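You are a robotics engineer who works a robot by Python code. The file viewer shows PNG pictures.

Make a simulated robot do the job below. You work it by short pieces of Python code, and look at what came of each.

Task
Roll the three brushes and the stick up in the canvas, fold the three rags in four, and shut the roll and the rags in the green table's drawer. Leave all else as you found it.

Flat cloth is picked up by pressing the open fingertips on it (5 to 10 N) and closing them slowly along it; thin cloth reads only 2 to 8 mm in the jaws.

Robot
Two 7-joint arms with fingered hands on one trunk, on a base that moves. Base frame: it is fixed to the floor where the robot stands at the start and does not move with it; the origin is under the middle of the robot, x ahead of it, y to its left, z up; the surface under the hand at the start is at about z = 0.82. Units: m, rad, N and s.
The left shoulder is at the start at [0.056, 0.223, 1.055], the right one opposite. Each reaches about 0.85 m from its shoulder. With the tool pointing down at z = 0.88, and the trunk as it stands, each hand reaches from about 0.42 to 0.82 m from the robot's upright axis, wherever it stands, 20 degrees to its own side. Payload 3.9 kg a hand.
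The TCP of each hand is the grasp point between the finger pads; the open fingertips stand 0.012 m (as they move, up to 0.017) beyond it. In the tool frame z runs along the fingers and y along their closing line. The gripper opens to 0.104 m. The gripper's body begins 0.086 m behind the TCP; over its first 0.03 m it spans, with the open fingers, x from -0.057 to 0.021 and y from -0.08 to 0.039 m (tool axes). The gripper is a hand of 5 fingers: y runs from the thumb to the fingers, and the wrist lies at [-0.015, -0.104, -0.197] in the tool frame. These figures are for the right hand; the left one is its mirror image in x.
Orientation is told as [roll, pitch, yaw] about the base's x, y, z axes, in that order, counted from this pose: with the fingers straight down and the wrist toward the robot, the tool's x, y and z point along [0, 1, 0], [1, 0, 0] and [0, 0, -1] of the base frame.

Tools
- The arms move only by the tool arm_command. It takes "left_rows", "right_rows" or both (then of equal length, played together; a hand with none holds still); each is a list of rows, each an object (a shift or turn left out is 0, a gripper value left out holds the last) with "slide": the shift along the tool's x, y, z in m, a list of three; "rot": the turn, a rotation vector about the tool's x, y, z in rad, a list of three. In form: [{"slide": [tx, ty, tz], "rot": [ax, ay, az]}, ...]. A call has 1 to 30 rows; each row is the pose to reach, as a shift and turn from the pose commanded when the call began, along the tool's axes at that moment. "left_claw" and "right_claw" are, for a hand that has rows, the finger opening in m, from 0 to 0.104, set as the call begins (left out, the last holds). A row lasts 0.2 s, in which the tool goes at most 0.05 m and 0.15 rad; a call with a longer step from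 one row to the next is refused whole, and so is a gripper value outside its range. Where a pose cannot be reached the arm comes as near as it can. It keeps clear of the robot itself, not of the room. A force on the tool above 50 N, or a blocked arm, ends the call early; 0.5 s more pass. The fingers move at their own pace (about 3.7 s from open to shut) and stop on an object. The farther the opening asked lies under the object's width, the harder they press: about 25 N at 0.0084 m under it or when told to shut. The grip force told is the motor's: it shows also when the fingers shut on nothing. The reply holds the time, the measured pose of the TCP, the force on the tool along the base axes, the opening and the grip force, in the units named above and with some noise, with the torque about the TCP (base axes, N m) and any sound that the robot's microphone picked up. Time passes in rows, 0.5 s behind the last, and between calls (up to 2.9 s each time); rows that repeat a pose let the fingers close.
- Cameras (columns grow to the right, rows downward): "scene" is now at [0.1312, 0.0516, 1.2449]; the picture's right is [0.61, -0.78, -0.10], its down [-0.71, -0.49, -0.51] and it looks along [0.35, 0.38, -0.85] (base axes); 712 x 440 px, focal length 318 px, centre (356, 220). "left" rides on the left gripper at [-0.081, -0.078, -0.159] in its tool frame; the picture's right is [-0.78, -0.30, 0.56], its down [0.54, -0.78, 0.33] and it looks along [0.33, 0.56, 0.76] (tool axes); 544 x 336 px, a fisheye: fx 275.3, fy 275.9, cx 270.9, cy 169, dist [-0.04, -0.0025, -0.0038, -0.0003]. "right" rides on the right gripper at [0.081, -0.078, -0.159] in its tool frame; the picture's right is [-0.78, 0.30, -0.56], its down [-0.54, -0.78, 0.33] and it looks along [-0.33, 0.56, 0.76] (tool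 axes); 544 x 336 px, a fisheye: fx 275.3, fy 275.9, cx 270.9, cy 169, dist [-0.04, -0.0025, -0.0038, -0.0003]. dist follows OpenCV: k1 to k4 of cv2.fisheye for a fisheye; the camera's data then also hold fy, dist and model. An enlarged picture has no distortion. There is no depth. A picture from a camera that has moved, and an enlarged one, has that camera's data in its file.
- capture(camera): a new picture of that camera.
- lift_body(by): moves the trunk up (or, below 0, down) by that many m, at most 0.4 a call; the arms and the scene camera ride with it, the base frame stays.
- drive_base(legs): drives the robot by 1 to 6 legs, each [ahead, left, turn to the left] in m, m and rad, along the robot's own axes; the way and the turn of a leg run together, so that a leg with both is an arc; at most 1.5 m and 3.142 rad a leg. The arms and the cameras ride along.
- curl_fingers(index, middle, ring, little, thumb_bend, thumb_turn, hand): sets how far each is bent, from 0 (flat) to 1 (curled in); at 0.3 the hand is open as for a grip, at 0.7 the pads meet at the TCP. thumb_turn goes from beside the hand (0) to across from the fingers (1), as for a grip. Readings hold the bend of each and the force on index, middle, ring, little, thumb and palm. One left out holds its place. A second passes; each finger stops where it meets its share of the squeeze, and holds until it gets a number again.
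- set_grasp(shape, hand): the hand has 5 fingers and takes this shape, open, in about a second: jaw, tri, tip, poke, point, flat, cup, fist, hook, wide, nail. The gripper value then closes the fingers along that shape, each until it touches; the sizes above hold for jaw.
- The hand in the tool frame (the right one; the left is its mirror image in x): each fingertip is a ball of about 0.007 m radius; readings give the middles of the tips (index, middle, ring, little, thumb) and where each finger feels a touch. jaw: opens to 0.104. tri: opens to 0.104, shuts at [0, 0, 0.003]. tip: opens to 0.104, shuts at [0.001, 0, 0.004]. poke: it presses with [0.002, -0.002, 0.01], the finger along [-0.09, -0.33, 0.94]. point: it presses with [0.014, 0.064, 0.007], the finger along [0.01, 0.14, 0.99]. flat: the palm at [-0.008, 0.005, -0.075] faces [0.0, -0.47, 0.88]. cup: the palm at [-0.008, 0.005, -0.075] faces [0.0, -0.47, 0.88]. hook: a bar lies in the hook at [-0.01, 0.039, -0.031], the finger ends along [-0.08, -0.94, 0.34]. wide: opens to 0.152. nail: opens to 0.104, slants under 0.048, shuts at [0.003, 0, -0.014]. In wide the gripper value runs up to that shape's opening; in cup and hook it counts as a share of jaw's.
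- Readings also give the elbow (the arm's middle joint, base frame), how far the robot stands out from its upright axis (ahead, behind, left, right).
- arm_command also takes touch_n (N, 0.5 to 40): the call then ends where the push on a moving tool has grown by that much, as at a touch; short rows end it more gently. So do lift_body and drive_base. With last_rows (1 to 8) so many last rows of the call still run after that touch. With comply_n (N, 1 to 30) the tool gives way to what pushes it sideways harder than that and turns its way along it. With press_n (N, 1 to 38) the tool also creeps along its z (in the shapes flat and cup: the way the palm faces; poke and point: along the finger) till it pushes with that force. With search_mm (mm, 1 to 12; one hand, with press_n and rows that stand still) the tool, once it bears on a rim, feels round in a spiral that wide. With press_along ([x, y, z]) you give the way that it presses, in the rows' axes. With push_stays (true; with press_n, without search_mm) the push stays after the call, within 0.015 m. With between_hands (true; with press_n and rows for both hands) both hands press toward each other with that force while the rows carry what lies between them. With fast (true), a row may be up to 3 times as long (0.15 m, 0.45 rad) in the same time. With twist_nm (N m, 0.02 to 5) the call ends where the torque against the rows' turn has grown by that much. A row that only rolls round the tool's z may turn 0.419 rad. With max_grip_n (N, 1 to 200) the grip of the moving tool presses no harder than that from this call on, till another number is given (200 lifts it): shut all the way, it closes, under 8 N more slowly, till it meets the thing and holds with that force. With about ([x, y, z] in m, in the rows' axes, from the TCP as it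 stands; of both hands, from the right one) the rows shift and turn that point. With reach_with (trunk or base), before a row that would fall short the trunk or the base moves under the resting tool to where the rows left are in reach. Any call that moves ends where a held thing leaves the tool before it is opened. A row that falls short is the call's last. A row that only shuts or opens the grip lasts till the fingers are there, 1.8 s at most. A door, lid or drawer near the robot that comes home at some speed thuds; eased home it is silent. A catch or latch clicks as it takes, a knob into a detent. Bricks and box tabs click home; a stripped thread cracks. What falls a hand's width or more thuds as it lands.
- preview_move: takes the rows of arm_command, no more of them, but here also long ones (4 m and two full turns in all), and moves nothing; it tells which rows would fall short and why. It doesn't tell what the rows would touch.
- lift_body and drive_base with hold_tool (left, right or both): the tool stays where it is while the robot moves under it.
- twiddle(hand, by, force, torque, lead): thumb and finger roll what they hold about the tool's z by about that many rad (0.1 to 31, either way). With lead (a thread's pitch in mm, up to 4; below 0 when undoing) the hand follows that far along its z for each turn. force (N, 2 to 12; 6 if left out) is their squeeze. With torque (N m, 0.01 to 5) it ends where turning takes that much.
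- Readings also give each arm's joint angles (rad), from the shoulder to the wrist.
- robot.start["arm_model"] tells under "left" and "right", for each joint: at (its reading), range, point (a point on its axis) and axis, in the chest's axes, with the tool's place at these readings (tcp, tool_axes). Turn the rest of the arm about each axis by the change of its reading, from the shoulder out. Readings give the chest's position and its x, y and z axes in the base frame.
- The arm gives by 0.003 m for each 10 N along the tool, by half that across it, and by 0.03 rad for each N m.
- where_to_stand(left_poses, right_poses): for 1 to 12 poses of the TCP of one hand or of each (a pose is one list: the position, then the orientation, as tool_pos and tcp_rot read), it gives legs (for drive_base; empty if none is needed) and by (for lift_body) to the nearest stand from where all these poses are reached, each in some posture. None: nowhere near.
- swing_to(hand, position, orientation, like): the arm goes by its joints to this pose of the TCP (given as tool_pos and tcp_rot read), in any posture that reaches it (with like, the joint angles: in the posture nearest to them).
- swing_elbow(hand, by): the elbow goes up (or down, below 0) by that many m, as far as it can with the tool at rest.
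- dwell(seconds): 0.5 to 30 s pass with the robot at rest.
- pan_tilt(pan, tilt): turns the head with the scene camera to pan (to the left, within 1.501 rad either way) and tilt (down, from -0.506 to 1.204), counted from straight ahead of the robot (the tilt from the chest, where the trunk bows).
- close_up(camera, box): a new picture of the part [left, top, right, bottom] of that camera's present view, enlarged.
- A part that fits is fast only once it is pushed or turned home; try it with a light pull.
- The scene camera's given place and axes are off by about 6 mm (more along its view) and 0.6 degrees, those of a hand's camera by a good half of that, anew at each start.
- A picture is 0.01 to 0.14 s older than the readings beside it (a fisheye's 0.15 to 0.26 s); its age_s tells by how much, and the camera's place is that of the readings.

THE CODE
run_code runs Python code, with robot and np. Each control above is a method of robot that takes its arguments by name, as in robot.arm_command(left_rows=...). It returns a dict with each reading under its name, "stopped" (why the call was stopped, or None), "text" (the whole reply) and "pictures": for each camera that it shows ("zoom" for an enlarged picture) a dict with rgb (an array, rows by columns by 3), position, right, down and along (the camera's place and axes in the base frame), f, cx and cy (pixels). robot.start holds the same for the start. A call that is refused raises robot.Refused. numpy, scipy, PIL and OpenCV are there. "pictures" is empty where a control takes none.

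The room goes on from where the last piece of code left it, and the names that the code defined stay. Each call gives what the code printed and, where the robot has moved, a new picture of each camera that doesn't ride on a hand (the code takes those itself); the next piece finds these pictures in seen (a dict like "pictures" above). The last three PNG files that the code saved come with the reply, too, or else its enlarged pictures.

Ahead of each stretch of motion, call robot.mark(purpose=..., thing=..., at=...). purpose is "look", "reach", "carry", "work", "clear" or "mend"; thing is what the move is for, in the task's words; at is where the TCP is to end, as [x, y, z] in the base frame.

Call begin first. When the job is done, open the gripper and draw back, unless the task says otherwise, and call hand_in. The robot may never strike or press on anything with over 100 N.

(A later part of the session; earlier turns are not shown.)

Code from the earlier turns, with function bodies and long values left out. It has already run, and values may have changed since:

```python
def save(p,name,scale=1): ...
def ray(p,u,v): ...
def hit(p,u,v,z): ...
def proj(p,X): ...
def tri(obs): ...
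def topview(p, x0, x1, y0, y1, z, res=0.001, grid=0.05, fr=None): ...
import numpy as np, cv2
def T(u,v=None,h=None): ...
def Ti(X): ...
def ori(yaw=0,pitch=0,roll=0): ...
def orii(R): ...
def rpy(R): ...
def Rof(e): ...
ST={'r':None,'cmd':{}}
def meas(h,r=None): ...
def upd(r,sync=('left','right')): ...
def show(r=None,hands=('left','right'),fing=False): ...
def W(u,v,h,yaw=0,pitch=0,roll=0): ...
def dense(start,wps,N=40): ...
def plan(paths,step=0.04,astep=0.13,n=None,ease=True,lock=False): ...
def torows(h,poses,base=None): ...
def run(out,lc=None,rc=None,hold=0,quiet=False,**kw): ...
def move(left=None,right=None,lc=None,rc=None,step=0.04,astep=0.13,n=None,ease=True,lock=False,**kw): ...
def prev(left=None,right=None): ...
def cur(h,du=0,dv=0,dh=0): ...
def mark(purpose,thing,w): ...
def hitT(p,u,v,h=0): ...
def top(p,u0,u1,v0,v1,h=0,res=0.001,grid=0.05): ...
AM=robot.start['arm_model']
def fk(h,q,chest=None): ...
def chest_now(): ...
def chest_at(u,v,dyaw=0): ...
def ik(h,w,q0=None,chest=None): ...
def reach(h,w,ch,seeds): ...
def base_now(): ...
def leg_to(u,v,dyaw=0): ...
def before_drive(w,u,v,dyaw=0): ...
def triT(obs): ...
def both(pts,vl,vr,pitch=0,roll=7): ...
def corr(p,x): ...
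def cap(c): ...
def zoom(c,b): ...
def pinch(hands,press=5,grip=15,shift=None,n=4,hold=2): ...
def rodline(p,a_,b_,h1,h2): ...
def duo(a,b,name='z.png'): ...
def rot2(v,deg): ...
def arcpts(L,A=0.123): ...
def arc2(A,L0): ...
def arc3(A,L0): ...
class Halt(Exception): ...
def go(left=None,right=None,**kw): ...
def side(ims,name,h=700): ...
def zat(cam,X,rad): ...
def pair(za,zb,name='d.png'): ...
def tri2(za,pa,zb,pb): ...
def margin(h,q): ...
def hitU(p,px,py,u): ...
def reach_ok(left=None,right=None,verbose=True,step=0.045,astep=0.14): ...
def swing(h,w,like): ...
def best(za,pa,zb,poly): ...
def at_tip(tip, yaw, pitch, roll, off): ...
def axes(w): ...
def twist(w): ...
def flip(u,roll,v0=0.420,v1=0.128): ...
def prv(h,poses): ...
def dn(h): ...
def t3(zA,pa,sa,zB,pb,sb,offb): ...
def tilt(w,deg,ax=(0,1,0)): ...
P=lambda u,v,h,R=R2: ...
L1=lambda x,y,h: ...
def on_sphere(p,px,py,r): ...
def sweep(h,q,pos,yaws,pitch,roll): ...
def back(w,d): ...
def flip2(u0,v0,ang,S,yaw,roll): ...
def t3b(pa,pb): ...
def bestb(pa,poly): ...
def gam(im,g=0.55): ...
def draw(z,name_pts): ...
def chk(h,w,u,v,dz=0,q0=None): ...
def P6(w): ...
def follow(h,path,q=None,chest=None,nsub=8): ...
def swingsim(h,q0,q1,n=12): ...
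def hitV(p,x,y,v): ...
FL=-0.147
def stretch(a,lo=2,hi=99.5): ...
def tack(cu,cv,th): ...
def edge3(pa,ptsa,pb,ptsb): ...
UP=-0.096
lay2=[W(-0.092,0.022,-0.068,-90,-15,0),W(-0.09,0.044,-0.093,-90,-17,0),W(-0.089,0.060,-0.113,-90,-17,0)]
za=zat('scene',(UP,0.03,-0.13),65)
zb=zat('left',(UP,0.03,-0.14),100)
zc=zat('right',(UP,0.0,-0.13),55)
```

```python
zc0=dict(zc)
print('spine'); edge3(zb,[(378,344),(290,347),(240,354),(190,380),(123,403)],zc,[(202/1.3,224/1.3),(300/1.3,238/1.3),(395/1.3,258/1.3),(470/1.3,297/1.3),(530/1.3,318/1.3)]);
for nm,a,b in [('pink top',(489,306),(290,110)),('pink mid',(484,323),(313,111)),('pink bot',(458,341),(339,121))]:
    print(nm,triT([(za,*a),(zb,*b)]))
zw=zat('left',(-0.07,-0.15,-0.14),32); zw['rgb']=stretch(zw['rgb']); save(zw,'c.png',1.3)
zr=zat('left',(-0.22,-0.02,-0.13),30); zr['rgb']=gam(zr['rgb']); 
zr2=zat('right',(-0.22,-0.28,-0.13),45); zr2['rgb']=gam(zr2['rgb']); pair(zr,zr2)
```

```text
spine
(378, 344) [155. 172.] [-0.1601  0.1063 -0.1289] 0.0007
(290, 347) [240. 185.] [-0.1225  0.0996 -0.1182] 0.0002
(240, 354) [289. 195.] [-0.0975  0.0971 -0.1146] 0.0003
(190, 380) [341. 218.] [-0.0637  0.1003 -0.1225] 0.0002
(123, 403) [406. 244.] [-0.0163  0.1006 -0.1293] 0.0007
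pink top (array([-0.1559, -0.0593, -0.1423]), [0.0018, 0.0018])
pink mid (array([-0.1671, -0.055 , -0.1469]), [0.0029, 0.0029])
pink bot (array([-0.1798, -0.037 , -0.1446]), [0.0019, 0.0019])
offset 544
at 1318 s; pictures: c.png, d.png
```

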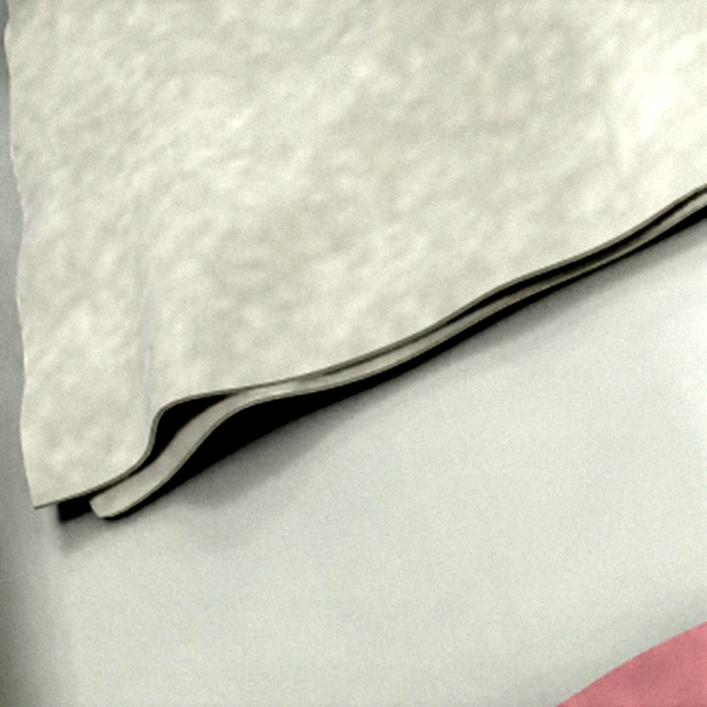

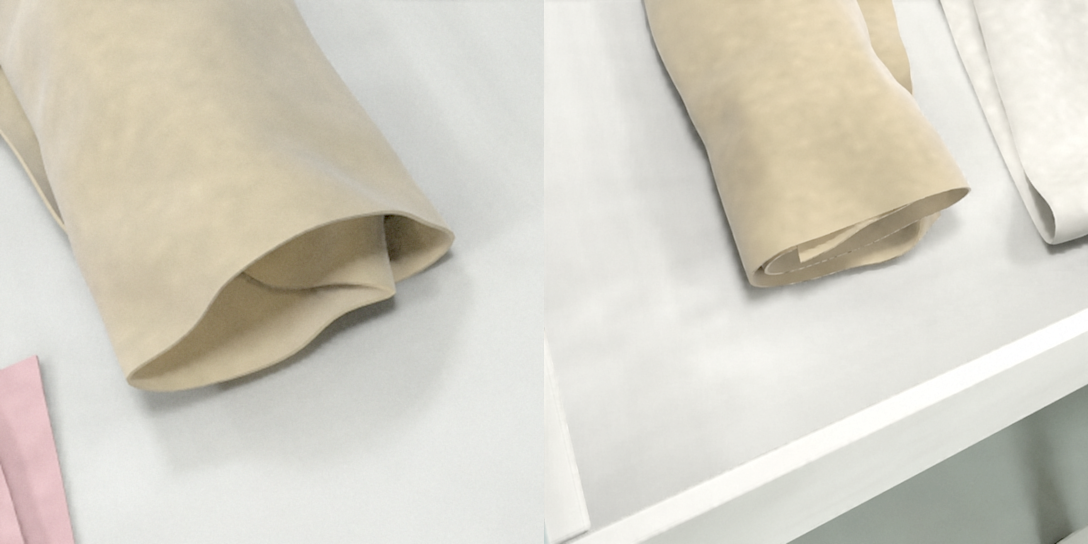

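```python
A=W(-0.09,0.024,FL+0.021,-88,0,0)
mark('mend','pink rag',W(-0.086,-0.006,FL+0.014,-88,0,0))
r=go(left=[W(-0.095,0.06,-0.03,-85,-2,0),W(-0.09,0.026,-0.09,-88,0,0),A],step=0.03)
r=move(left=[cur('left')],n=7,ease=False,press_n=4,press_along=dn('left'))
r=move(left=[cur('left',0.004,-0.03,0)],n=6,press_n=4,press_along=dn('left'))
show(hands=('left',))
zw=zat('left',(-0.06,-0.14,-0.14),30); zw['rgb']=gam(gam(zw['rgb'])); save(zw,'c.png',1.3)
za=zat('scene',(UP,0.0,-0.13),55); za['rgb']=gam(za['rgb'])
zb=zoom('left',[170,20,480,330]); zb['rgb']=gam(zb['rgb'])
pair(za,zb)
```

```text
left uvh [-0.09    0.0237 -0.1258] ypr [-88.2   0.   -0.2] F [-0.6  1.   0.2] w 0.0551 gf 0.1 ff [0.0, 0.0, 0.1, 0.1, 0.1, 0.1] q [ 0.97  0.32 -1.37  1.16  1.54 -0.86 -0.94]
  > left joints allow a turn about the tool's z of: [0.873, -2.793]
  > stops so far: 1
left uvh [-0.0904  0.0233 -0.1337] ypr [-88.2  -0.2  -0.1] F [-1.   0.8  3.3] w 0.0556 gf 0.0 ff [0.1, 0.0, 0.0, 0.1, 0.0, 0.1] q [ 0.96  0.3  -1.36  1.13  1.55 -0.86 -0.96]
  > left joints allow a turn about the tool's z of: [0.873, -2.618]
  > stops so far: 1
left uvh [-0.0865 -0.0064 -0.1332] ypr [-88.2  -0.2  -0.1] F [-1.   2.2  3.9] w 0.0572 gf 0.0 ff [0.0, 0.0, 0.1, 0.0, 0.1, 0.1] q [ 0.97  0.22 -1.36  1.06  1.53 -0.85 -0.95]
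  > left joints allow a turn about the tool's z of: [0.698, -2.443]
  > stops so far: 1
left uvh [-0.0865 -0.0064 -0.1332] ypr [-88.2  -0.2  -0.1] F [-1.   2.2  3.9] w 0.0572 gf 0.0 ff [0.0, 0.0, 0.1, 0.0, 0.1, 0.1] q [ 0.97  0.22 -1.36  1.06  1.53 -0.85 -0.95]
  > left joints allow a turn about the tool's z of: [0.698, -2.443]
  > stops so far: 1
offset 712
at 1323 s; pictures: scene, c.png, d.png
```

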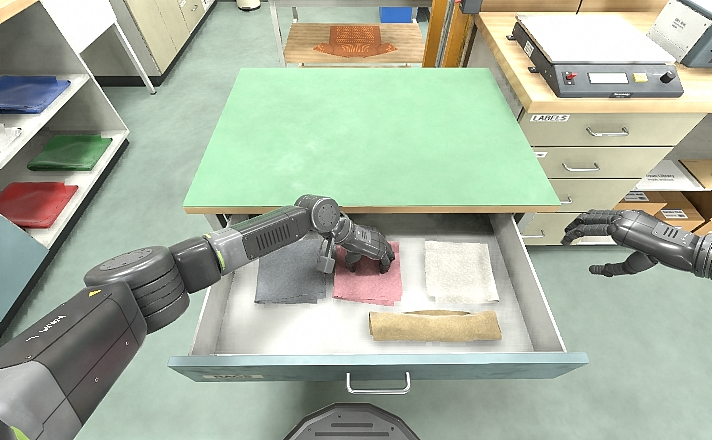

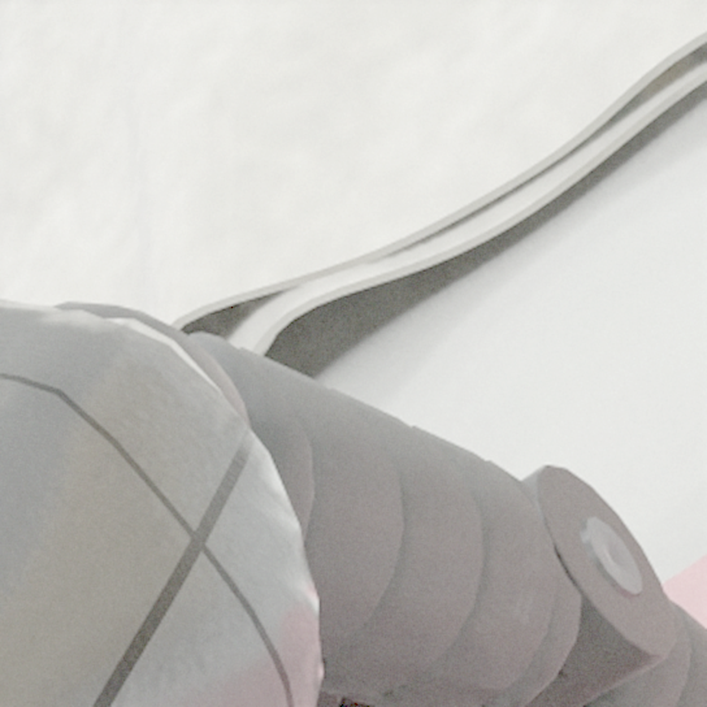

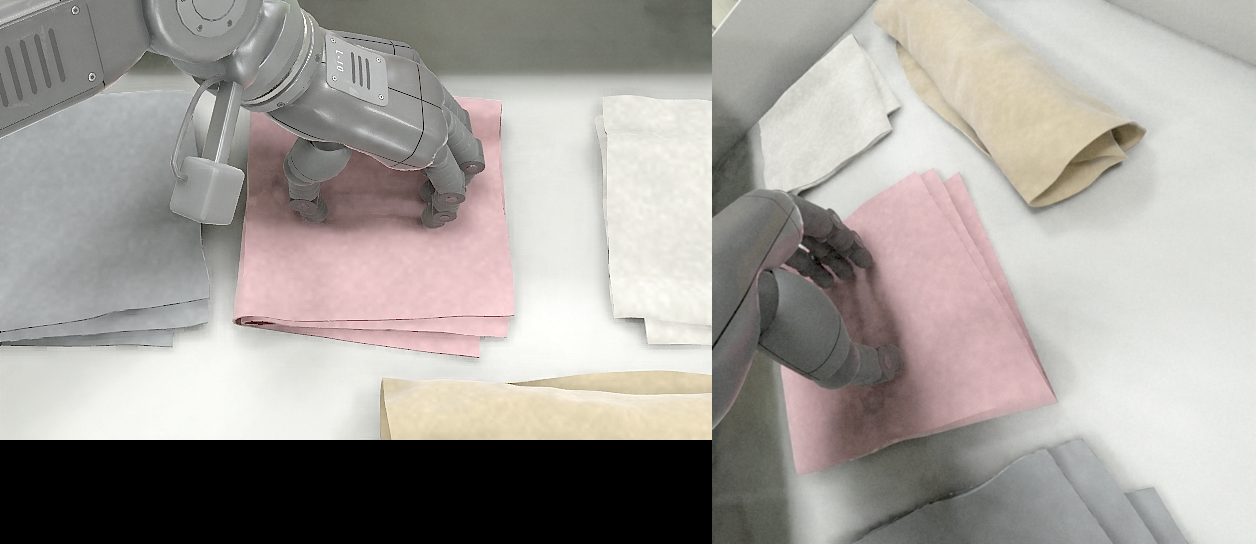

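```python
pLh=[cur('left',0,0,0.03),W(-0.10,0.04,-0.02,-70,-8,0),W(-0.16,0.15,0.05,-35,-32,0),W(-0.26,0.19,0.042,-20,-52,-3),W(-0.368,0.15,0.03,-16,-62,-6),W(-0.386,0.08,-0.05,-10,-70,-8),W(-0.382,-0.005,-0.087,-4,-72,-10),W(-0.349,-0.012,-0.0965,-2,-72,-10)]
print('left',reach_ok(left=pLh)); follow('left',pLh)
pRh=[W(-0.26,-0.27,0.055,25,-48,0),W(-0.365,-0.15,0.028,15,-62,5),W(-0.384,-0.08,-0.05,10,-70,8),W(-0.382,-0.014,-0.088,2,-72,8),W(-0.349,-0.010,-0.0965,0,-72,8)]
print('right',reach_ok(right=pRh)); follow('right',pRh)
```

```text
PREVIEW: left hand would fall short: row 19 (row 19: the arm would meet the robot's body; short by 0.02 m and 0.017 rad; the last pose is in reach with the trunk moved by 0.05 m; with reach_with the robot looks for a place from which the rows are in reach)
left fingertips at the last pose, as now bent (base frame): [[0.013, 0.287, 0.755]
left False
[-0.086 -0.007 -0.104] 0.0 0.66 [ 1.01  0.26 -1.36  1.15  1.52 -0.88 -0.88]
[-0.1   0.04 -0.02] 0.0 0.86 [ 0.99  0.58 -1.29  1.66  1.27 -0.76 -0.3 ]
[-0.16  0.15  0.05] 0.0 0.21 [ 0.14  0.91 -0.61  2.3   0.23 -0.57  0.59]
[-0.26   0.19   0.042] 0.0 0.16 [-0.76  0.43 -0.08  2.35 -0.28  0.07  0.55]
[-0.368  0.15   0.03 ] 0.0 0.07 [-1.08  0.13 -0.11  2.22 -0.33  0.67  0.31]
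[-0.386  0.08  -0.05 ] 0.0 0.25 [-0.9  -0.1  -0.2   1.73 -0.35  1.05  0.09]
[-0.382 -0.005 -0.087] 0.0 0.1 [-0.76 -0.3  -0.25  1.37 -0.37  1.23 -0.11]
[-0.349 -0.012 -0.097] 0.0 0.05 [-0.67 -0.35 -0.22  1.3  -0.36  1.21 -0.13]
PREVIEW: right hand would fall short: row 3, 4, 5, 6, 7, 8, 9, 10, 11, 12, 13 (row 3: joint 3, 5 at its end (1 is at the shoulder); short by 0.011 m and 0.052 rad; another posture of the arm reaches the last pose; with reach_with the robot looks for a place from which the rows are in reach)
right fingertips at the last pose, as now bent 
right False
[-0.26  -0.27   0.055] 0.0353 0.03 [ 1.99  2.3  -2.54  2.31  2.83 -0.26 -1.98]
[-0.365 -0.15   0.028] 0.1263 0.03 [ 1.72  2.54 -2.54  2.48  2.83 -0.5  -2.16]
[-0.384 -0.08  -0.05 ] 0.2243 0.03 [ 1.72  2.54 -2.54  2.48  2.6  -0.56 -1.98]
[-0.382 -0.014 -0.088] 0.2984 0.03 [ 1.74  2.54 -2.54  2.48  2.49 -0.58 -1.87]
[-0.349 -0.01  -0.097] 0.3103 0.03 [ 1.82  2.54 -2.54  2.48  2.39 -0.54 -1.72]
at 1323 s; pictures: scene
```

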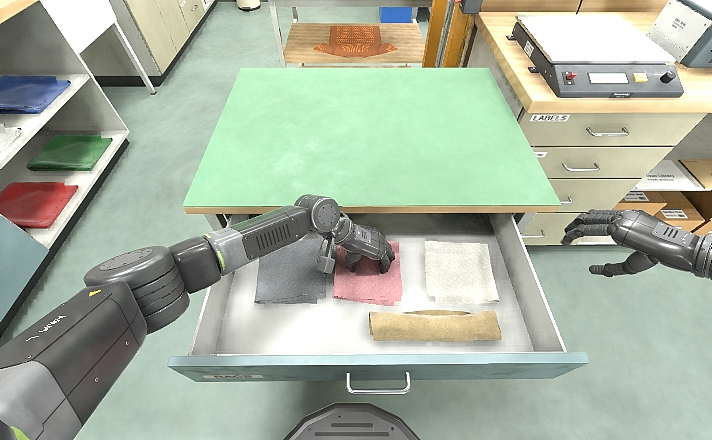

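```python
q0=np.array(ST['r']['right_joint angles'])
for wp,seed in [(W(-0.27,-0.24,0.085,22,-55,0),[-0.2,1.55,-0.95,2.3,-1.7,-1.1,2.4]),(W(-0.34,-0.2,0.07,22,-62,5),[-0.35,1.4,-1.1,2.25,-2.0,-1.2,2.4])]:
    q1,e=ik('right',wp,np.array(seed)); print(np.round(q1,2),e)
    swingsim('right',q0,q1)
    sv=ST['cmd']['right']; ST['cmd']['right']=wp
    follow('right',[W(-0.372,-0.14,0.024,15,-63,5)]+pRh[2:],q1)
    ST['cmd']['right']=sv
```

```text
[-0.24  1.64 -1.    2.35 -1.69 -1.16  2.51] 5.282802176759101e-06
0.0 [-0.172 -0.371  0.07 ] max u -0.125 min h 0.055 max v -0.354
0.08 [-0.226 -0.364  0.022] max u -0.164 min h 0.01 max v -0.34
0.17 [-0.278 -0.374 -0.018] max u -0.207 min h -0.03 max v -0.343
0.25 [-0.32  -0.397 -0.049] max u -0.244 min h -0.06 max v -0.356
0.33 [-0.348 -0.428 -0.068] max u -0.27 min h -0.079 max v -0.347
0.42 [-0.358 -0.459 -0.078] max u -0.281 min h -0.087 max v -0.34
0.5 [-0.35  -0.482 -0.079] max u -0.277 min h -0.088 max v -0.336
0.58 [-0.328 -0.49  -0.072] max u -0.263 min h -0.081 max v -0.331
0.67 [-0.297 -0.478 -0.058] max u -0.246 min h -0.067 max v -0.319
0.75 [-0.266 -0.443 -0.036] max u -0.234 min h -0.045 max v -0.297
0.83 [-0.245 -0.387 -0.004] max u -0.227 min h -0.021 max v -0.265
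0.92 [-0.244 -0.316  0.036] max u -0.235 min h 0.01 max v -0.234
1.0 [-0.27  -0.24   0.085] max u -0.261 min h 0.052 max v -0.213
[-0.372 -0.14   0.024] 0.0 0.33 [-0.39  1.1  -1.19  2.18 -2.07 -1.29  2.24]
[-0.384 -0.08  -0.05 ] 0.0 0.62 [-0.31  0.73 -1.24  1.77 -2.23 -1.39  2.32]
[-0.382 -0.014 -0.088] 0.0 0.53 [-0.29  0.41 -1.24  1.48 -2.26 -1.48  2.26]
[-0.349 -0.01  -0.097] 0.0 0.55 [-0.24  0.36 -1.21  1.44 -2.23 -1.45  2.27]
[-0.37  1.47 -1.11  2.29 -2.01 -1.3   2.48] 3.946469636049978e-06
0.0 [-0.172 -0.371  0.07 ] max u -0.125 min h 0.055 max v -0.354
0.08 [-0.233 -0.361  0.011] max u -0.17 min h -0.0 max v -0.336
0.17 [-0.293 -0.372 -0.037] max u -0.22 min h -0.049 max v -0.339
0.25 [-0.343 -0.399 -0.073] max u -0.265 min h -0.084 max v -0.356
0.33 [-0.375 -0.432 -0.096] max u -0.296 min h -0.106 max v -0.346
0.42 [-0.387 -0.464 -0.109] max u -0.308 min h -0.118 max v -0.34
0.5 [-0.379 -0.485 -0.113] max u -0.303 min h -0.121 max v -0.336
0.58 [-0.356 -0.486 -0.11 ] max u -0.289 min h -0.118 max v -0.329
0.67 [-0.326 -0.464 -0.098] max u -0.275 min h -0.107 max v -0.312
0.75 [-0.299 -0.418 -0.076] max u -0.269 min h -0.085 max v -0.282
0.83 [-0.287 -0.351 -0.041] max u -0.274 min h -0.059 max v -0.244
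0.92 [-0.299 -0.274  0.008] max u -0.29 min h -0.02 max v -0.208
1.0 [-0.34 -0.2   0.07] max u -0.331 min h 0.035 max v -0.189
[-0.372 -0.14   0.024] 0.0 0.33 [-0.41  1.1  -1.17  2.18 -2.08 -1.28  2.25]
[-0.384 -0.08  -0.05 ] 0.0 0.62 [-0.33  0.73 -1.23  1.77 -2.24 -1.38  2.33]
[-0.382 -0.014 -0.088] 0.0 0.54 [-0.3   0.41 -1.22  1.48 -2.28 -1.47  2.27]
[-0.349 -0.01  -0.097] 0.0 0.56 [-0.25  0.36 -1.19  1.44 -2.24 -1.44  2.28]
at 1323 s; pictures: none, as the robot has not moved
```

```python
for yw,rl,vv in [(-8,-14,0.0),(-14,-16,0.004),(-20,-18,0.006)]:
    pLh=[cur('left',0,0,0.03),W(-0.10,0.04,-0.02,-70,-8,0),W(-0.15,0.15,0.055,-42,-30,0),W(-0.25,0.2,0.05,-28,-50,-5),W(-0.365,0.17,0.032,-24,-62,-10),W(-0.386,0.09,-0.05,yw-6,-70,rl),W(-0.380,vv+0.012,-0.088,yw,-72,rl),W(-0.349,vv,-0.0965,yw,-72,rl)]
    print(yw,rl,reach_ok(left=pLh), prv('left',pLh+[W(-0.2,vv,-0.0965,yw,-72,rl),W(0.006,vv,-0.0965,yw,-72,rl)]).split('\n')[0][:200])
follow('left',pLh+[W(-0.2,vv,-0.0965,yw,-72,rl),W(0.006,vv,-0.0965,yw,-72,rl)])
p=cap('scene'); zh=zat('scene',(-0.34,-0.02,-0.08),45); save(zh,'b.png',1)
```

```text
-8 -14 True every row is in reach
-14 -16 True every row is in reach
-20 -18 True every row is in reach
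[-0.086 -0.007 -0.104] 0.0 0.66 [ 1.01  0.26 -1.36  1.15  1.52 -0.88 -0.88]
[-0.1   0.04 -0.02] 0.0 0.86 [ 0.99  0.58 -1.29  1.66  1.27 -0.76 -0.3 ]
[-0.15   0.15   0.055] 0.0 0.28 [ 0.34  1.01 -0.75  2.23  0.5  -0.49  0.46]
[-0.25  0.2   0.05] 0.0 0.18 [-0.69  0.73 -0.06  2.33  0.05  0.09  0.48]
[-0.365  0.17   0.032] 0.0 0.14 [-1.02  0.5  -0.12  2.21 -0.06  0.66  0.28]
[-0.386  0.09  -0.05 ] 0.0 0.44 [-0.71  0.39 -0.4   1.77 -0.19  0.96  0.26]
[-0.38   0.018 -0.088] 0.0 0.53 [-0.62  0.14 -0.47  1.52 -0.24  1.04  0.1 ]
[-0.349  0.006 -0.097] 0.0 0.5 [-0.53  0.1  -0.48  1.46 -0.24  1.01  0.12]
[-0.2    0.006 -0.097] 0.0 0.47 [-0.18  0.07 -0.45  1.31 -0.21  0.85  0.26]
[ 0.006  0.006 -0.097] 0.0 0.32 [ 0.51 -0.08 -0.42  0.45 -0.17  1.04  0.37]
at 1323 s; pictures: scene, b.png
```

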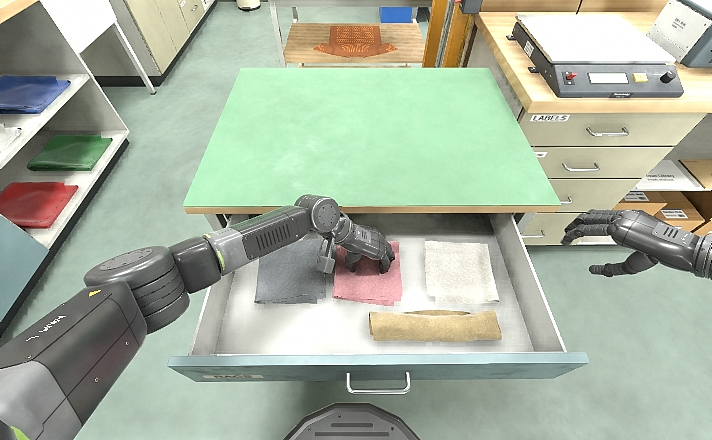

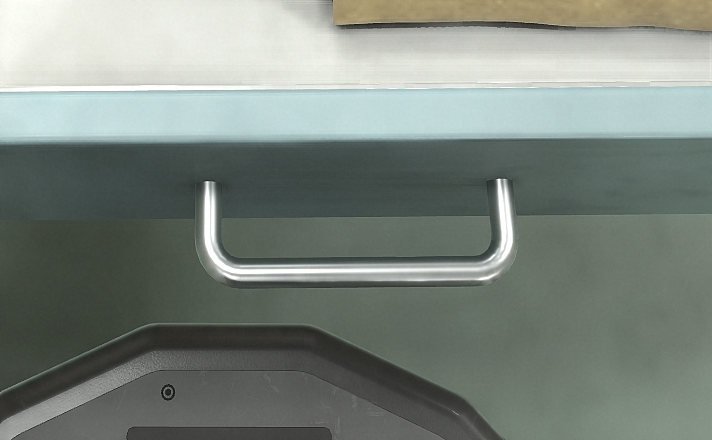

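```python
print('bar',hitT(zh,356,271,-0.095),'feet',hitT(zh,209,181,-0.093),hitT(zh,500,179,-0.093))
def elbow(h,q):
    from scipy.spatial.transform import Rotation as R_
    m=AM[h]; Rm=np.eye(3); t=np.zeros(3)
    for i in range(3):
        ax=np.array(m['axis'][i]); ax=ax/np.linalg.norm(ax); pt=np.array(m['point'][i])
        Ri=R_.from_rotvec(ax*(q[i]-m['at'][i])).as_matrix()
        t=t+Rm@(pt-Ri@pt); Rm=Rm@Ri
    c=chest_now(); return Ti(c[0]+c[1]@(Rm@np.array(m['point'][3])+t))
print(elbow('left',np.array(ST['r']['left_joint angles'])),Ti(np.array(ST['r']['left_elbow'])))
for q in ([-0.69,0.73,-0.06],[-1.02,0.5,-0.12],[-1.15,0.3,-0.1],[-0.71,0.39,-0.4],[-0.4,1.2,-1.1]): print(q,np.round(elbow('left',q),3))
yw,rl,vv=-8,-13,-0.008
pLh=[cur('left',0,0,0.03),W(-0.10,0.04,-0.02,-70,-8,0),W(-0.15,0.13,0.05,-45,-30,0),W(-0.25,0.17,0.042,-32,-50,-5),W(-0.362,0.14,0.026,-26,-62,-10),W(-0.386,0.075,-0.05,yw-8,-70,rl),W(-0.380,vv+0.014,-0.088,yw-2,-72,rl),W(-0.352,vv,-0.0955,yw,-72,rl)]
print(reach_ok(left=pLh)); follow('left',pLh)
```

```text
bar [-0.3542 -0.0199 -0.095 ] feet [-0.3243  0.034  -0.093 ] [-0.3238 -0.0754 -0.093 ]
[-0.278   0.3045  0.1539] [-0.277   0.3079  0.153 ]
[-0.69, 0.73, -0.06] [-0.688  0.471  0.151]
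[-1.02, 0.5, -0.12] [-0.782  0.408  0.189]
[-1.15, 0.3, -0.1] [-0.823  0.348  0.212]
[-0.71, 0.39, -0.4] [-0.735  0.371  0.11 ]
[-0.4, 1.2, -1.1] [-0.588  0.551  0.22 ]
True
[-0.086 -0.007 -0.104] 0.0 0.66 [ 1.01  0.26 -1.36  1.15  1.52 -0.88 -0.88]
[-0.1   0.04 -0.02] 0.0 0.86 [ 0.99  0.58 -1.29  1.66  1.27 -0.76 -0.3 ]
[-0.15  0.13  0.05] 0.0 0.31 [ 0.39  0.97 -0.8   2.21  0.54 -0.49  0.39]
[-0.25   0.17   0.042] 0.0 0.2 [-0.59  0.75 -0.19  2.31  0.11  0.07  0.4 ]
[-0.362  0.14   0.026] 0.0 0.22 [-0.94  0.52 -0.24  2.2  -0.02  0.61  0.18]
[-0.386  0.075 -0.05 ] 0.0 0.36 [-0.79  0.21 -0.4   1.75 -0.11  0.96 -0.  ]
[-0.38   0.006 -0.088] 0.0 0.37 [-0.68 -0.03 -0.46  1.45 -0.14  1.11 -0.15]
[-0.352 -0.008 -0.096] 0.0 0.31 [-0.61 -0.1  -0.45  1.38 -0.14  1.09 -0.18]
at 1323 s; pictures: scene
```

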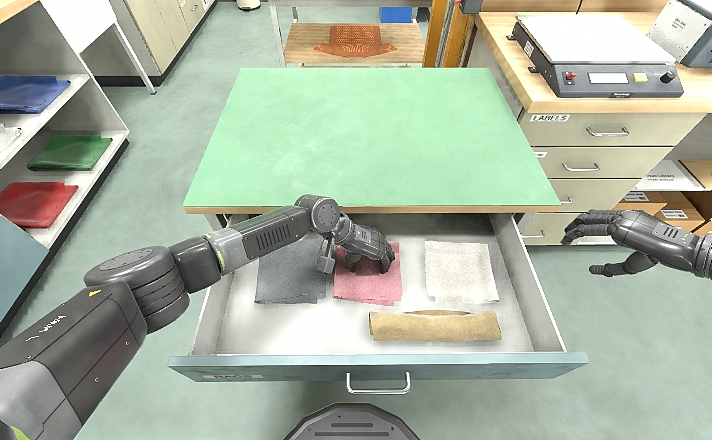

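```python
mark('reach','drawer handle',pLh[-1])
r=go(left=pLh[:1],n=2)
r=go(left=pLh[1:-1],lc=0.034,step=0.035)
show(hands=('left',),fing=True); print(Ti(np.array(r['left_elbow'])))
zall=zoom('scene',[235,215,520,365]); zall['rgb']=gam(zall['rgb']); save(zall,'a.png',2)
zh=zat('scene',(-0.35,-0.0,-0.08),50)
zb=zoom('left',[200,90,420,290]); zb['rgb']=gam(zb['rgb'])
pair(zh,zb)
```

```text
left uvh [-0.0863 -0.0063 -0.1052] ypr [-88.1   0.   -0.1] F [-0.6  1.   0.4] w 0.0554 gf 0.0 ff [0.0, 0.1, 0.0, 0.0, 0.0, 0.0] q [ 1.    0.26 -1.36  1.15  1.5  -0.89 -0.86]
  > left joints allow a turn about the tool's z of: [0.873, -2.618]
  > stops so far: 1
left uvh [-0.3809  0.0057 -0.0879] ypr [-10.5 -72.  -12.7] F [-1.   0.8  0.2] w 0.0351 gf 0.0 ff [0.0, 0.1, 0.0, 0.0, 0.0, 0.0] q [-0.48  0.22 -0.87  1.45  0.39  1.14 -0.53]
  > left joints allow a turn about the tool's z of: [1.92, 0.0]
  > stops so far: 1
left uvh [-0.3809  0.0057 -0.0879] ypr [-10.5 -72.  -12.7] F [-1.   0.8  0.2] w 0.0351 gf 0.0 ff [0.0, 0.1, 0.0, 0.0, 0.0, 0.0] q [-0.48  0.22 -0.87  1.45  0.39  1.14 -0.53]
  tips [[-0.372, -0.0025, -0.0655], [-0.3652, 0.013, -0.0664], [-0.3622, 0.0282, -0.0669], [-0.3668, 0.0484, -0.0616], [-0.3864, 0.0069, -0.1124]] bend [0.57, 0.57, 0.57, 0.57, 0.56, 1.0]
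  > left joints allow a turn about the tool's z of: [1.92, 0.0]
  > stops so far: 1
[-0.6892  0.3133  0.059 ]
offset 712
at 1330 s; pictures: scene, a.png, d.png
```

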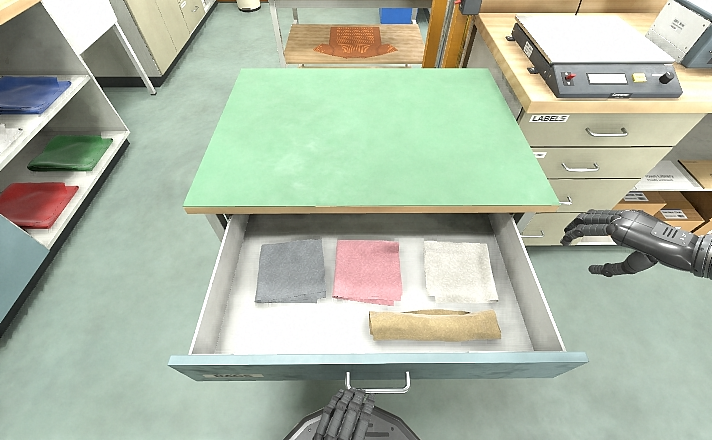

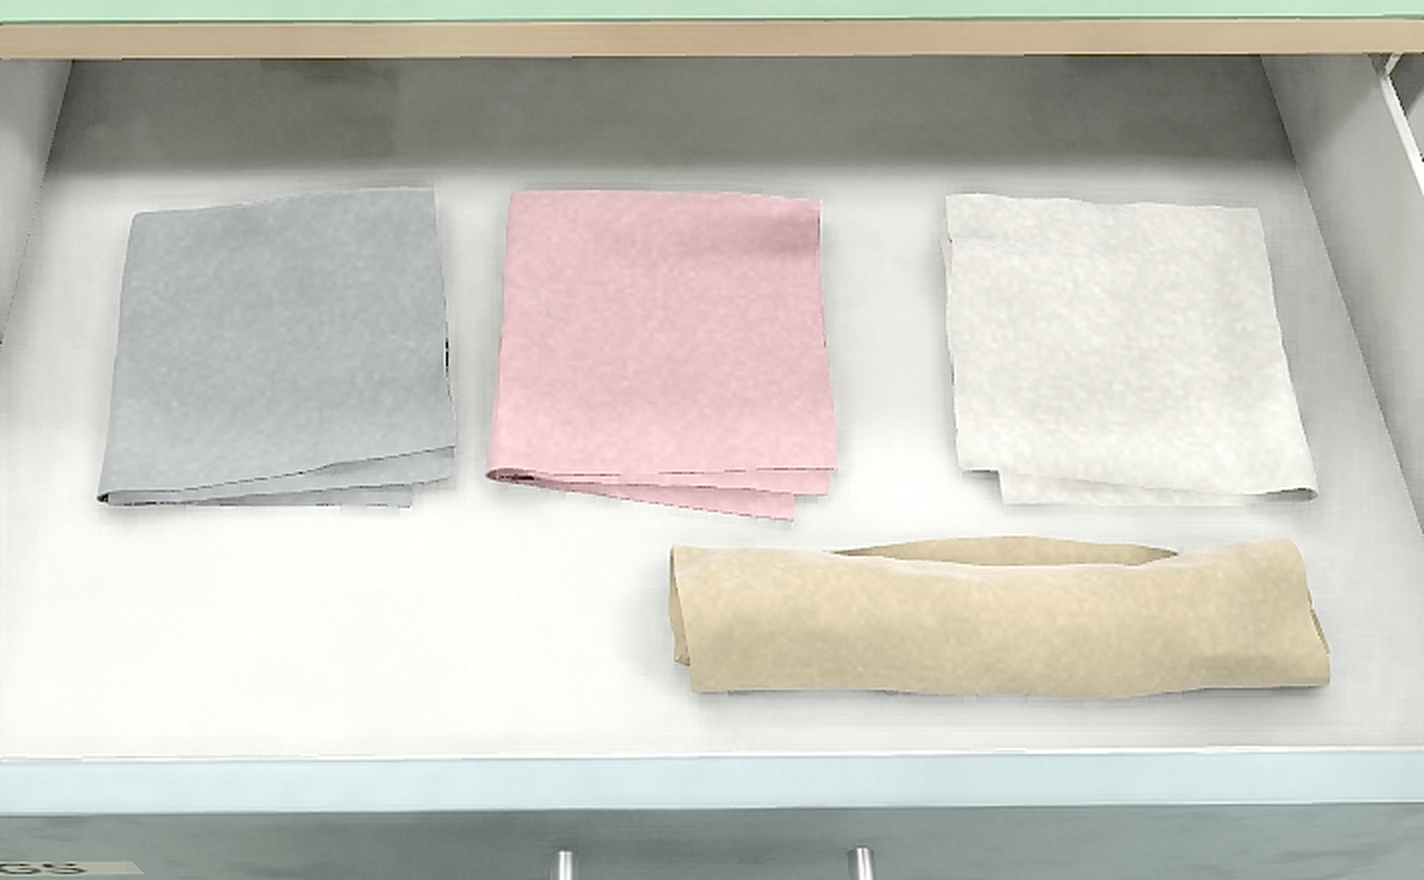

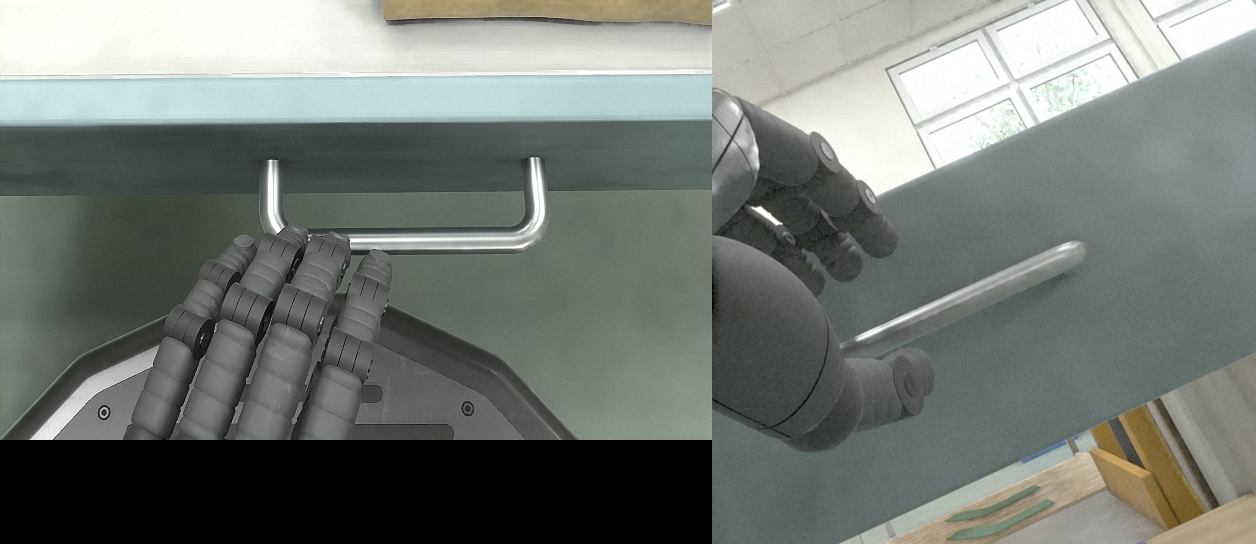

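```python
print(hitU(zb,250,303,-0.354))
G=W(-0.352,-0.009,-0.0955,-8,-72,-13)
follow('left',[G,W(-0.15,-0.008,-0.0955,-8,-72,-13),W(0.004,-0.007,-0.0955,-8,-72,-13)])
r=go(left=[G],n=4,touch_n=5)
r=move(left=[cur('left')],n=6,ease=False,lc=0.0,max_grip_n=12)
show(hands=('left',),fing=True)
mark('work','drawer',W(0.003,-0.007,-0.0955,-8,-72,-13))
r=move(left=[cur('left',0.315,0.002,0.0)],n=24,comply_n=5)
print(r['stopped'],[l for l in r['text'].split('\n') if 'sound' in l.lower() or 'heard' in l.lower()])
show(hands=('left',),fing=True)
zh=zat('scene',(-0.03,-0.02,-0.07),60); save(zh,'b.png',1)
```

```text
[-0.354  -0.0234 -0.0936]
[-0.352 -0.009 -0.096] 0.0 0.55 [-0.42  0.14 -0.85  1.38  0.41  1.13 -0.54]
[-0.15  -0.008 -0.096] 0.0 0.45 [-0.01  0.05 -0.74  1.18  0.51  0.9  -0.4 ]
[ 0.004 -0.007 -0.096] 0.0 0.3 [ 0.46 -0.11 -0.73  0.56  0.53  0.99 -0.16]
left uvh [-0.3512 -0.0091 -0.0948] ypr [ -7.6 -71.9 -13. ] F [-1.7  1.3  0.3] w 0.0351 gf 0.0 ff [0.0, 0.0, 0.7, 0.0, 0.0, 0.0] q [-0.42  0.15 -0.87  1.38  0.43  1.14 -0.56]
  > left_touch: [-, -, [0.0313, 0.0233, 0.0075], -, -]
  > left joints allow a turn about the tool's z of: [2.443, 0.0]
  > stops so far: 1
left uvh [-0.3503 -0.0089 -0.0956] ypr [ -8.4 -71.9 -12.1] F [ 1.4  0.9 -0.1] w 0.0 gf 12.0 ff [5.3, 0.9, 0.0, 3.5, 10.7, 0.1] q [-0.42  0.14 -0.87  1.38  0.43  1.14 -0.56]
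  > left_touch: [[-0.0068, 0.0029, 0.0018], [0.0091, -0.0001, -0.0044], -, [0.0446, 0.004, -0.0112], [-0.0013, -0.0072, -0.0012]]
  > left joints allow a turn about the tool's z of: [2.443, 0.0]
  > stops so far: 1
left uvh [-0.3503 -0.0089 -0.0956] ypr [ -8.4 -71.9 -12.1] F [ 1.4  0.9 -0.1] w 0.0 gf 12.0 ff [5.3, 0.9, 0.0, 3.5, 10.7, 0.1] q [-0.42  0.14 -0.87  1.38  0.43  1.14 -0.56]
  tips [[-0.3471, -0.0159, -0.0903], [-0.3442, 0.0006, -0.0974], [-0.3417, 0.0162, -0.0978], [-0.3441, 0.0358, -0.0872], [-0.3503, -0.0099, -0.1054]] bend [0.7, 0.72, 0.72, 0.7, 0.68, 1.0]
  > left_touch: [[-0.0068, 0.0029, 0.0018], [0.0091, -0.0001, -0.0044], -, [0.0446, 0.004, -0.0112], [-0.0013, -0.0072, -0.0012]]
  > left joints allow a turn about the tool's z of: [2.443, 0.0]
  > stops so far: 1
left uvh [-0.0363 -0.0079 -0.0968] ypr [ -8.8 -72.  -11.7] F [-3.7  1.7  0.2] w 0.0005 gf 11.8 ff [0.0, 0.1, 1.1, 4.8, 10.7, 0.1] q [ 0.3  -0.05 -0.7   0.82  0.51  0.91 -0.26]
  > left_touch: [-, -, [0.0307, -0.0035, 0.0065], [0.0433, 0.0036, -0.0127], [-0.0013, -0.0067, -0.0073]]
  > left joints allow a turn about the tool's z of: [5.585, -0.349]
  > stops so far: 1
None []
left uvh [-0.0363 -0.0079 -0.0968] ypr [ -8.8 -72.  -11.7] F [-3.7  1.7  0.2] w 0.0005 gf 11.8 ff [0.0, 0.1, 1.1, 4.8, 10.7, 0.1] q [ 0.3  -0.05 -0.7   0.82  0.51  0.91 -0.26]
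  tips [[-0.0357, -0.0145, -0.0943], [-0.0315, 0.0002, -0.0987], [-0.0272, 0.0175, -0.0991], [-0.031, 0.0347, -0.0891], [-0.0368, -0.009, -0.1053]] bend [0.72, 0.72, 0.72, 0.7, 0.68, 1.0]
  > left_touch: [-, -, [0.0307, -0.0035, 0.0065], [0.0433, 0.0036, -0.0127], [-0.0013, -0.0067, -0.0073]]
  > left joints allow a turn about the tool's z of: [5.585, -0.349]
  > stops so far: 1
at 1340 s; pictures: scene, b.png
```

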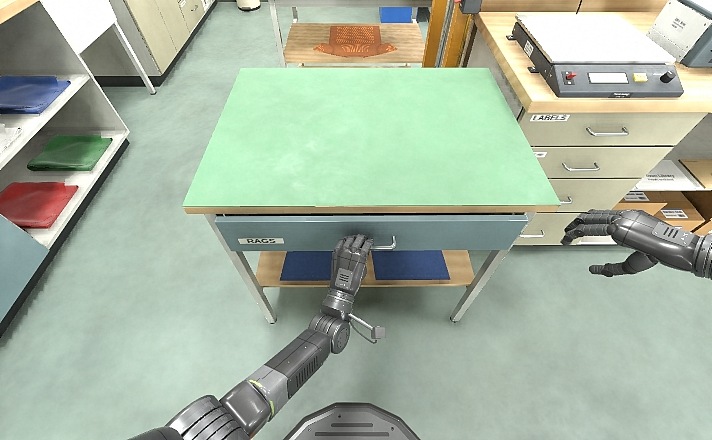

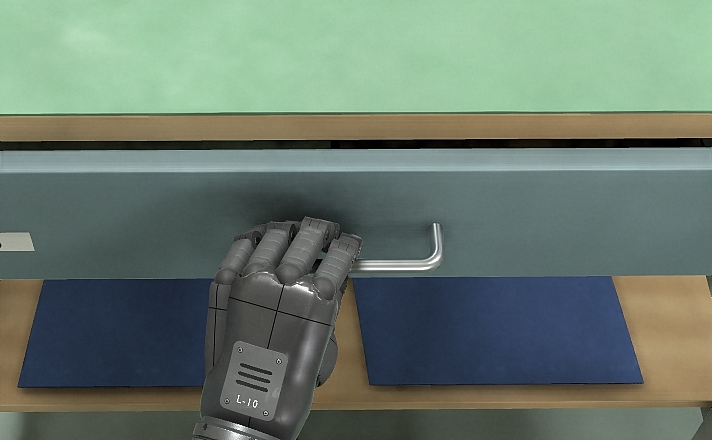

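```python
r=move(left=[cur('left',0.052,0.0,0.0)],n=14,ease=False,touch_n=7)
print(r['stopped']); print(r['text'])
show(hands=('left',),fing=True)
zh=zat('scene',(-0.0,-0.03,-0.07),60); 
zb=zoom('left',[200,60,460,290]); zb['rgb']=gam(zb['rgb'])
pair(zh,zb)
```

```text
left uvh [ 0.0147 -0.0075 -0.0967] ypr [ -8.5 -72.  -12. ] F [-3.9  0.   0.6] w 0.0005 gf 11.8 ff [0.0, 0.0, 1.3, 4.6, 11.7, 0.0] q [ 0.58 -0.07 -1.15  0.48  1.    1.08 -0.24]
  > left_touch: [-, -, [0.0305, -0.0038, 0.0069], [0.0429, 0.004, -0.0116], [-0.0014, -0.0069, -0.0068]]
  > left joints allow a turn about the tool's z of: [5.585, -0.524]
  > heard: click
  > stops so far: 1
None
time_s: 1343.6
left_tool_pos: [0.3571, 0.3474, 0.7233]
left_tcp_rot: [-0.209, -1.257, -0.012]
left_ft_force: [-3.9, -0.5, 0.6]
left_wrist_torque: [0.23, -0.02, -0.02]
left_grip_width: 0.0005
left_finger_force: 11.8
left_shape: jaw
left_bend: [0.72, 0.72, 0.72, 0.7, 0.68, 1.0]
left_finger forces: [0.0, 0.0, 1.3, 4.6, 11.7, 0.0]
left_fingertips: [[-0.0061, 0.0029, 0.002], [0.0094, -0.0007, 0.0021], [0.0271, -0.0006, 0.0001], [0.0413, 0.0069, -0.0122], [-0.0007, -0.0082, 0.0025]]
left_touch: [-, -, [0.0305, -0.0038, 0.0069], [0.0429, 0.004, -0.0116], [-0.0014, -0.0069, -0.0068]]
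left_joint angles: [0.579, -0.073, -1.15, 0.483, 0.995, 1.084, -0.244]
left_elbow: [-0.05, 0.514, 0.889]
right_tool_pos: [0.2223, -0.0374, 0.8899]
right_tcp_rot: [-0.002, -0.382, 0.869]
right_ft_force: [-0.2, -0.9, -0.5]
right_wrist_torque: [0.13, -0.07, 0.03]
right_grip_width: 0.0502
right_finger_force: 0.0
right_shape: jaw
right_bend: [0.51, 0.5, 0.5, 0.51, 0.52, 1.0]
right_finger forces: [0.1, 0.0, 0.1, 0.0, 0.0, 0.0]
right_fingertips: [[0.0053, 0.0324, 0.0041], [-0.0114, 0.0319, 0.004], [-0.0273, 0.0322, 0.0017], [-0.0426, 0.0336, -0.0122], [0.001, -0.0331, 0.0027]]
right_joint angles: [0.824, 1.691, -1.283, 1.838, 2.871, -0.485, -1.641]
right_elbow: [-0.134, -0.235, 1.183]
left joints allow a turn about the tool's z of: [5.585, -0.524]
trunk travel left (down, up): [-0.281, 0.111]
robot x, y, heading: [-0.2237, 0.3073, 0.129]
stands out: [0.6, 0.38, 0.28, 0.61]
chest position: [-0.2369, 0.3038, 1.1659]
chest axes: [[0.9901, 0.1325, -0.0454], [-0.1325, 0.9912, 0.0025], [0.0453, 0.0036, 0.999]]
head pan, tilt: [0.0, 0.85]
heard: click
stops so far: 1
left uvh [ 0.0147 -0.0075 -0.0967] ypr [ -8.5 -72.  -12. ] F [-3.9  0.   0.6] w 0.0005 gf 11.8 ff [0.0, 0.0, 1.3, 4.6, 11.7, 0.0] q [ 0.58 -0.07 -1.15  0.48  1.    1.08 -0.24]
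  tips [[0.0153, -0.014, -0.0942], [0.0196, 0.0006, -0.0986], [0.0238, 0.0179, -0.099], [0.02, 0.0351, -0.0891], [0.0142, -0.0086, -0.1052]] bend [0.72, 0.72, 0.72, 0.7, 0.68, 1.0]
  > left_touch: [-, -, [0.0305, -0.0038, 0.0069], [0.0429, 0.004, -0.0116], [-0.0014, -0.0069, -0.0068]]
  > left joints allow a turn about the tool's z of: [5.585, -0.524]
  > heard: click
  > stops so far: 1
offset 712
at 1344 s; pictures: scene, d.png
```

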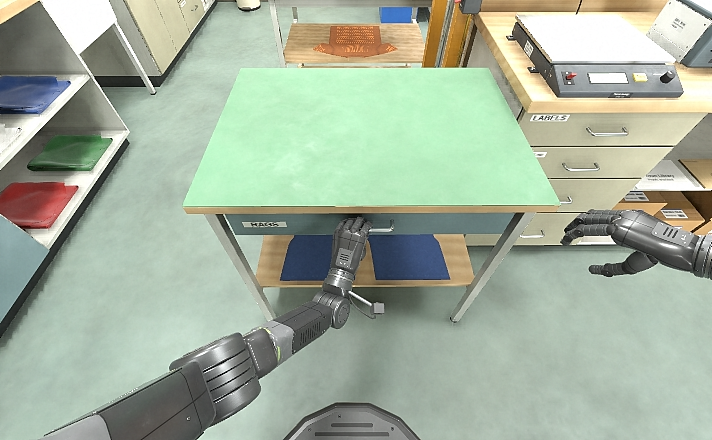

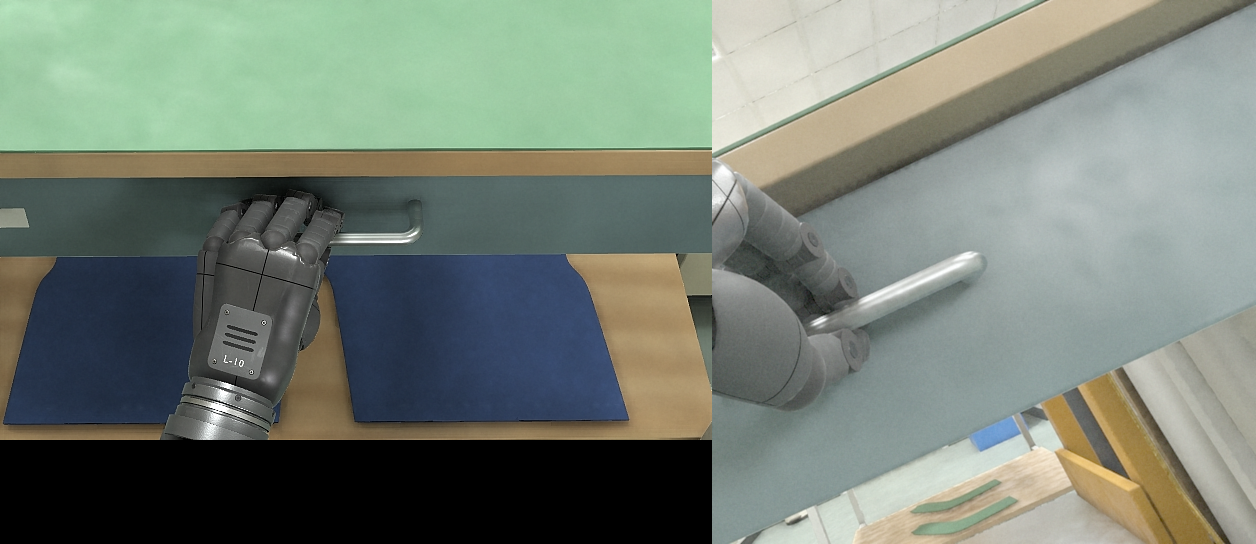

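```python
print('bar',hitT(zh,380,239,-0.095),'drawer bottom',hitT(zh,500,254,-0.16))
r=move(left=[cur('left',0.006,0.0,0.0)],n=6,ease=False,touch_n=4)
print(r['stopped']); show(hands=('left',),fing=True)
zh=zat('scene',(-0.0,-0.03,-0.07),60); save(zh,'b.png',1)
```

```text
bar [ 0.002  -0.0484 -0.095 ] drawer bottom [ 0.0364 -0.1441 -0.16  ]
STOPPED: stopped in row 5 (left hand): the force on the tool changed by as much as was asked; the commanded pose now lies on the row's line, as far along as the tool got
left uvh [ 0.0163 -0.0084 -0.0969] ypr [ -8.4 -72.  -12.1] F [-2.9 -0.4  0.3] w 0.0005 gf 11.8 ff [0.1, 0.0, 2.6, 4.3, 11.0, 0.0] q [ 0.6  -0.08 -1.24  0.47  1.09  1.11 -0.25]
  > left_touch: [-, -, [0.0303, -0.0049, 0.006], [0.043, 0.0045, -0.0118], [-0.0005, -0.0076, -0.0067]]
  > left joints allow a turn about the tool's z of: [5.585, -0.698]
  > stops so far: 1
  > stopped in row 5 (left hand): the force on the tool changed by as much as was asked; the commanded pose now lies on the row's line, as far along as the tool got
stopped in row 5 (left hand): the force on the tool changed by as much as was asked; the commanded pose now lies on the row's line, as far along as the tool got
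STOPPED: stopped in row 5 (left hand): the force on the tool changed by as much as was asked; the commanded pose now lies on the row's line, as far along as the tool got
left uvh [ 0.0163 -0.0084 -0.0969] ypr [ -8.4 -72.  -12.1] F [-2.9 -0.4  0.3] w 0.0005 gf 11.8 ff [0.1, 0.0, 2.6, 4.3, 11.0, 0.0] q [ 0.6  -0.08 -1.24  0.47  1.09  1.11 -0.25]
  tips [[0.0169, -0.0149, -0.0944], [0.0211, -0.0003, -0.0988], [0.0229, 0.0178, -0.1007], [0.0216, 0.0342, -0.0893], [0.0158, -0.0096, -0.1054]] bend [0.72, 0.72, 0.73, 0.71, 0.68, 1.0]
  > left_touch: [-, -, [0.0303, -0.0049, 0.006], [0.043, 0.0045, -0.0118], [-0.0005, -0.0076, -0.0067]]
  > left joints allow a turn about the tool's z of: [5.585, -0.698]
  > stops so far: 1
  > stopped in row 5 (left hand): the force on the tool changed by as much as was asked; the commanded pose now lies on the row's line, as far along as the tool got
at 1345 s; pictures: scene, b.png
```

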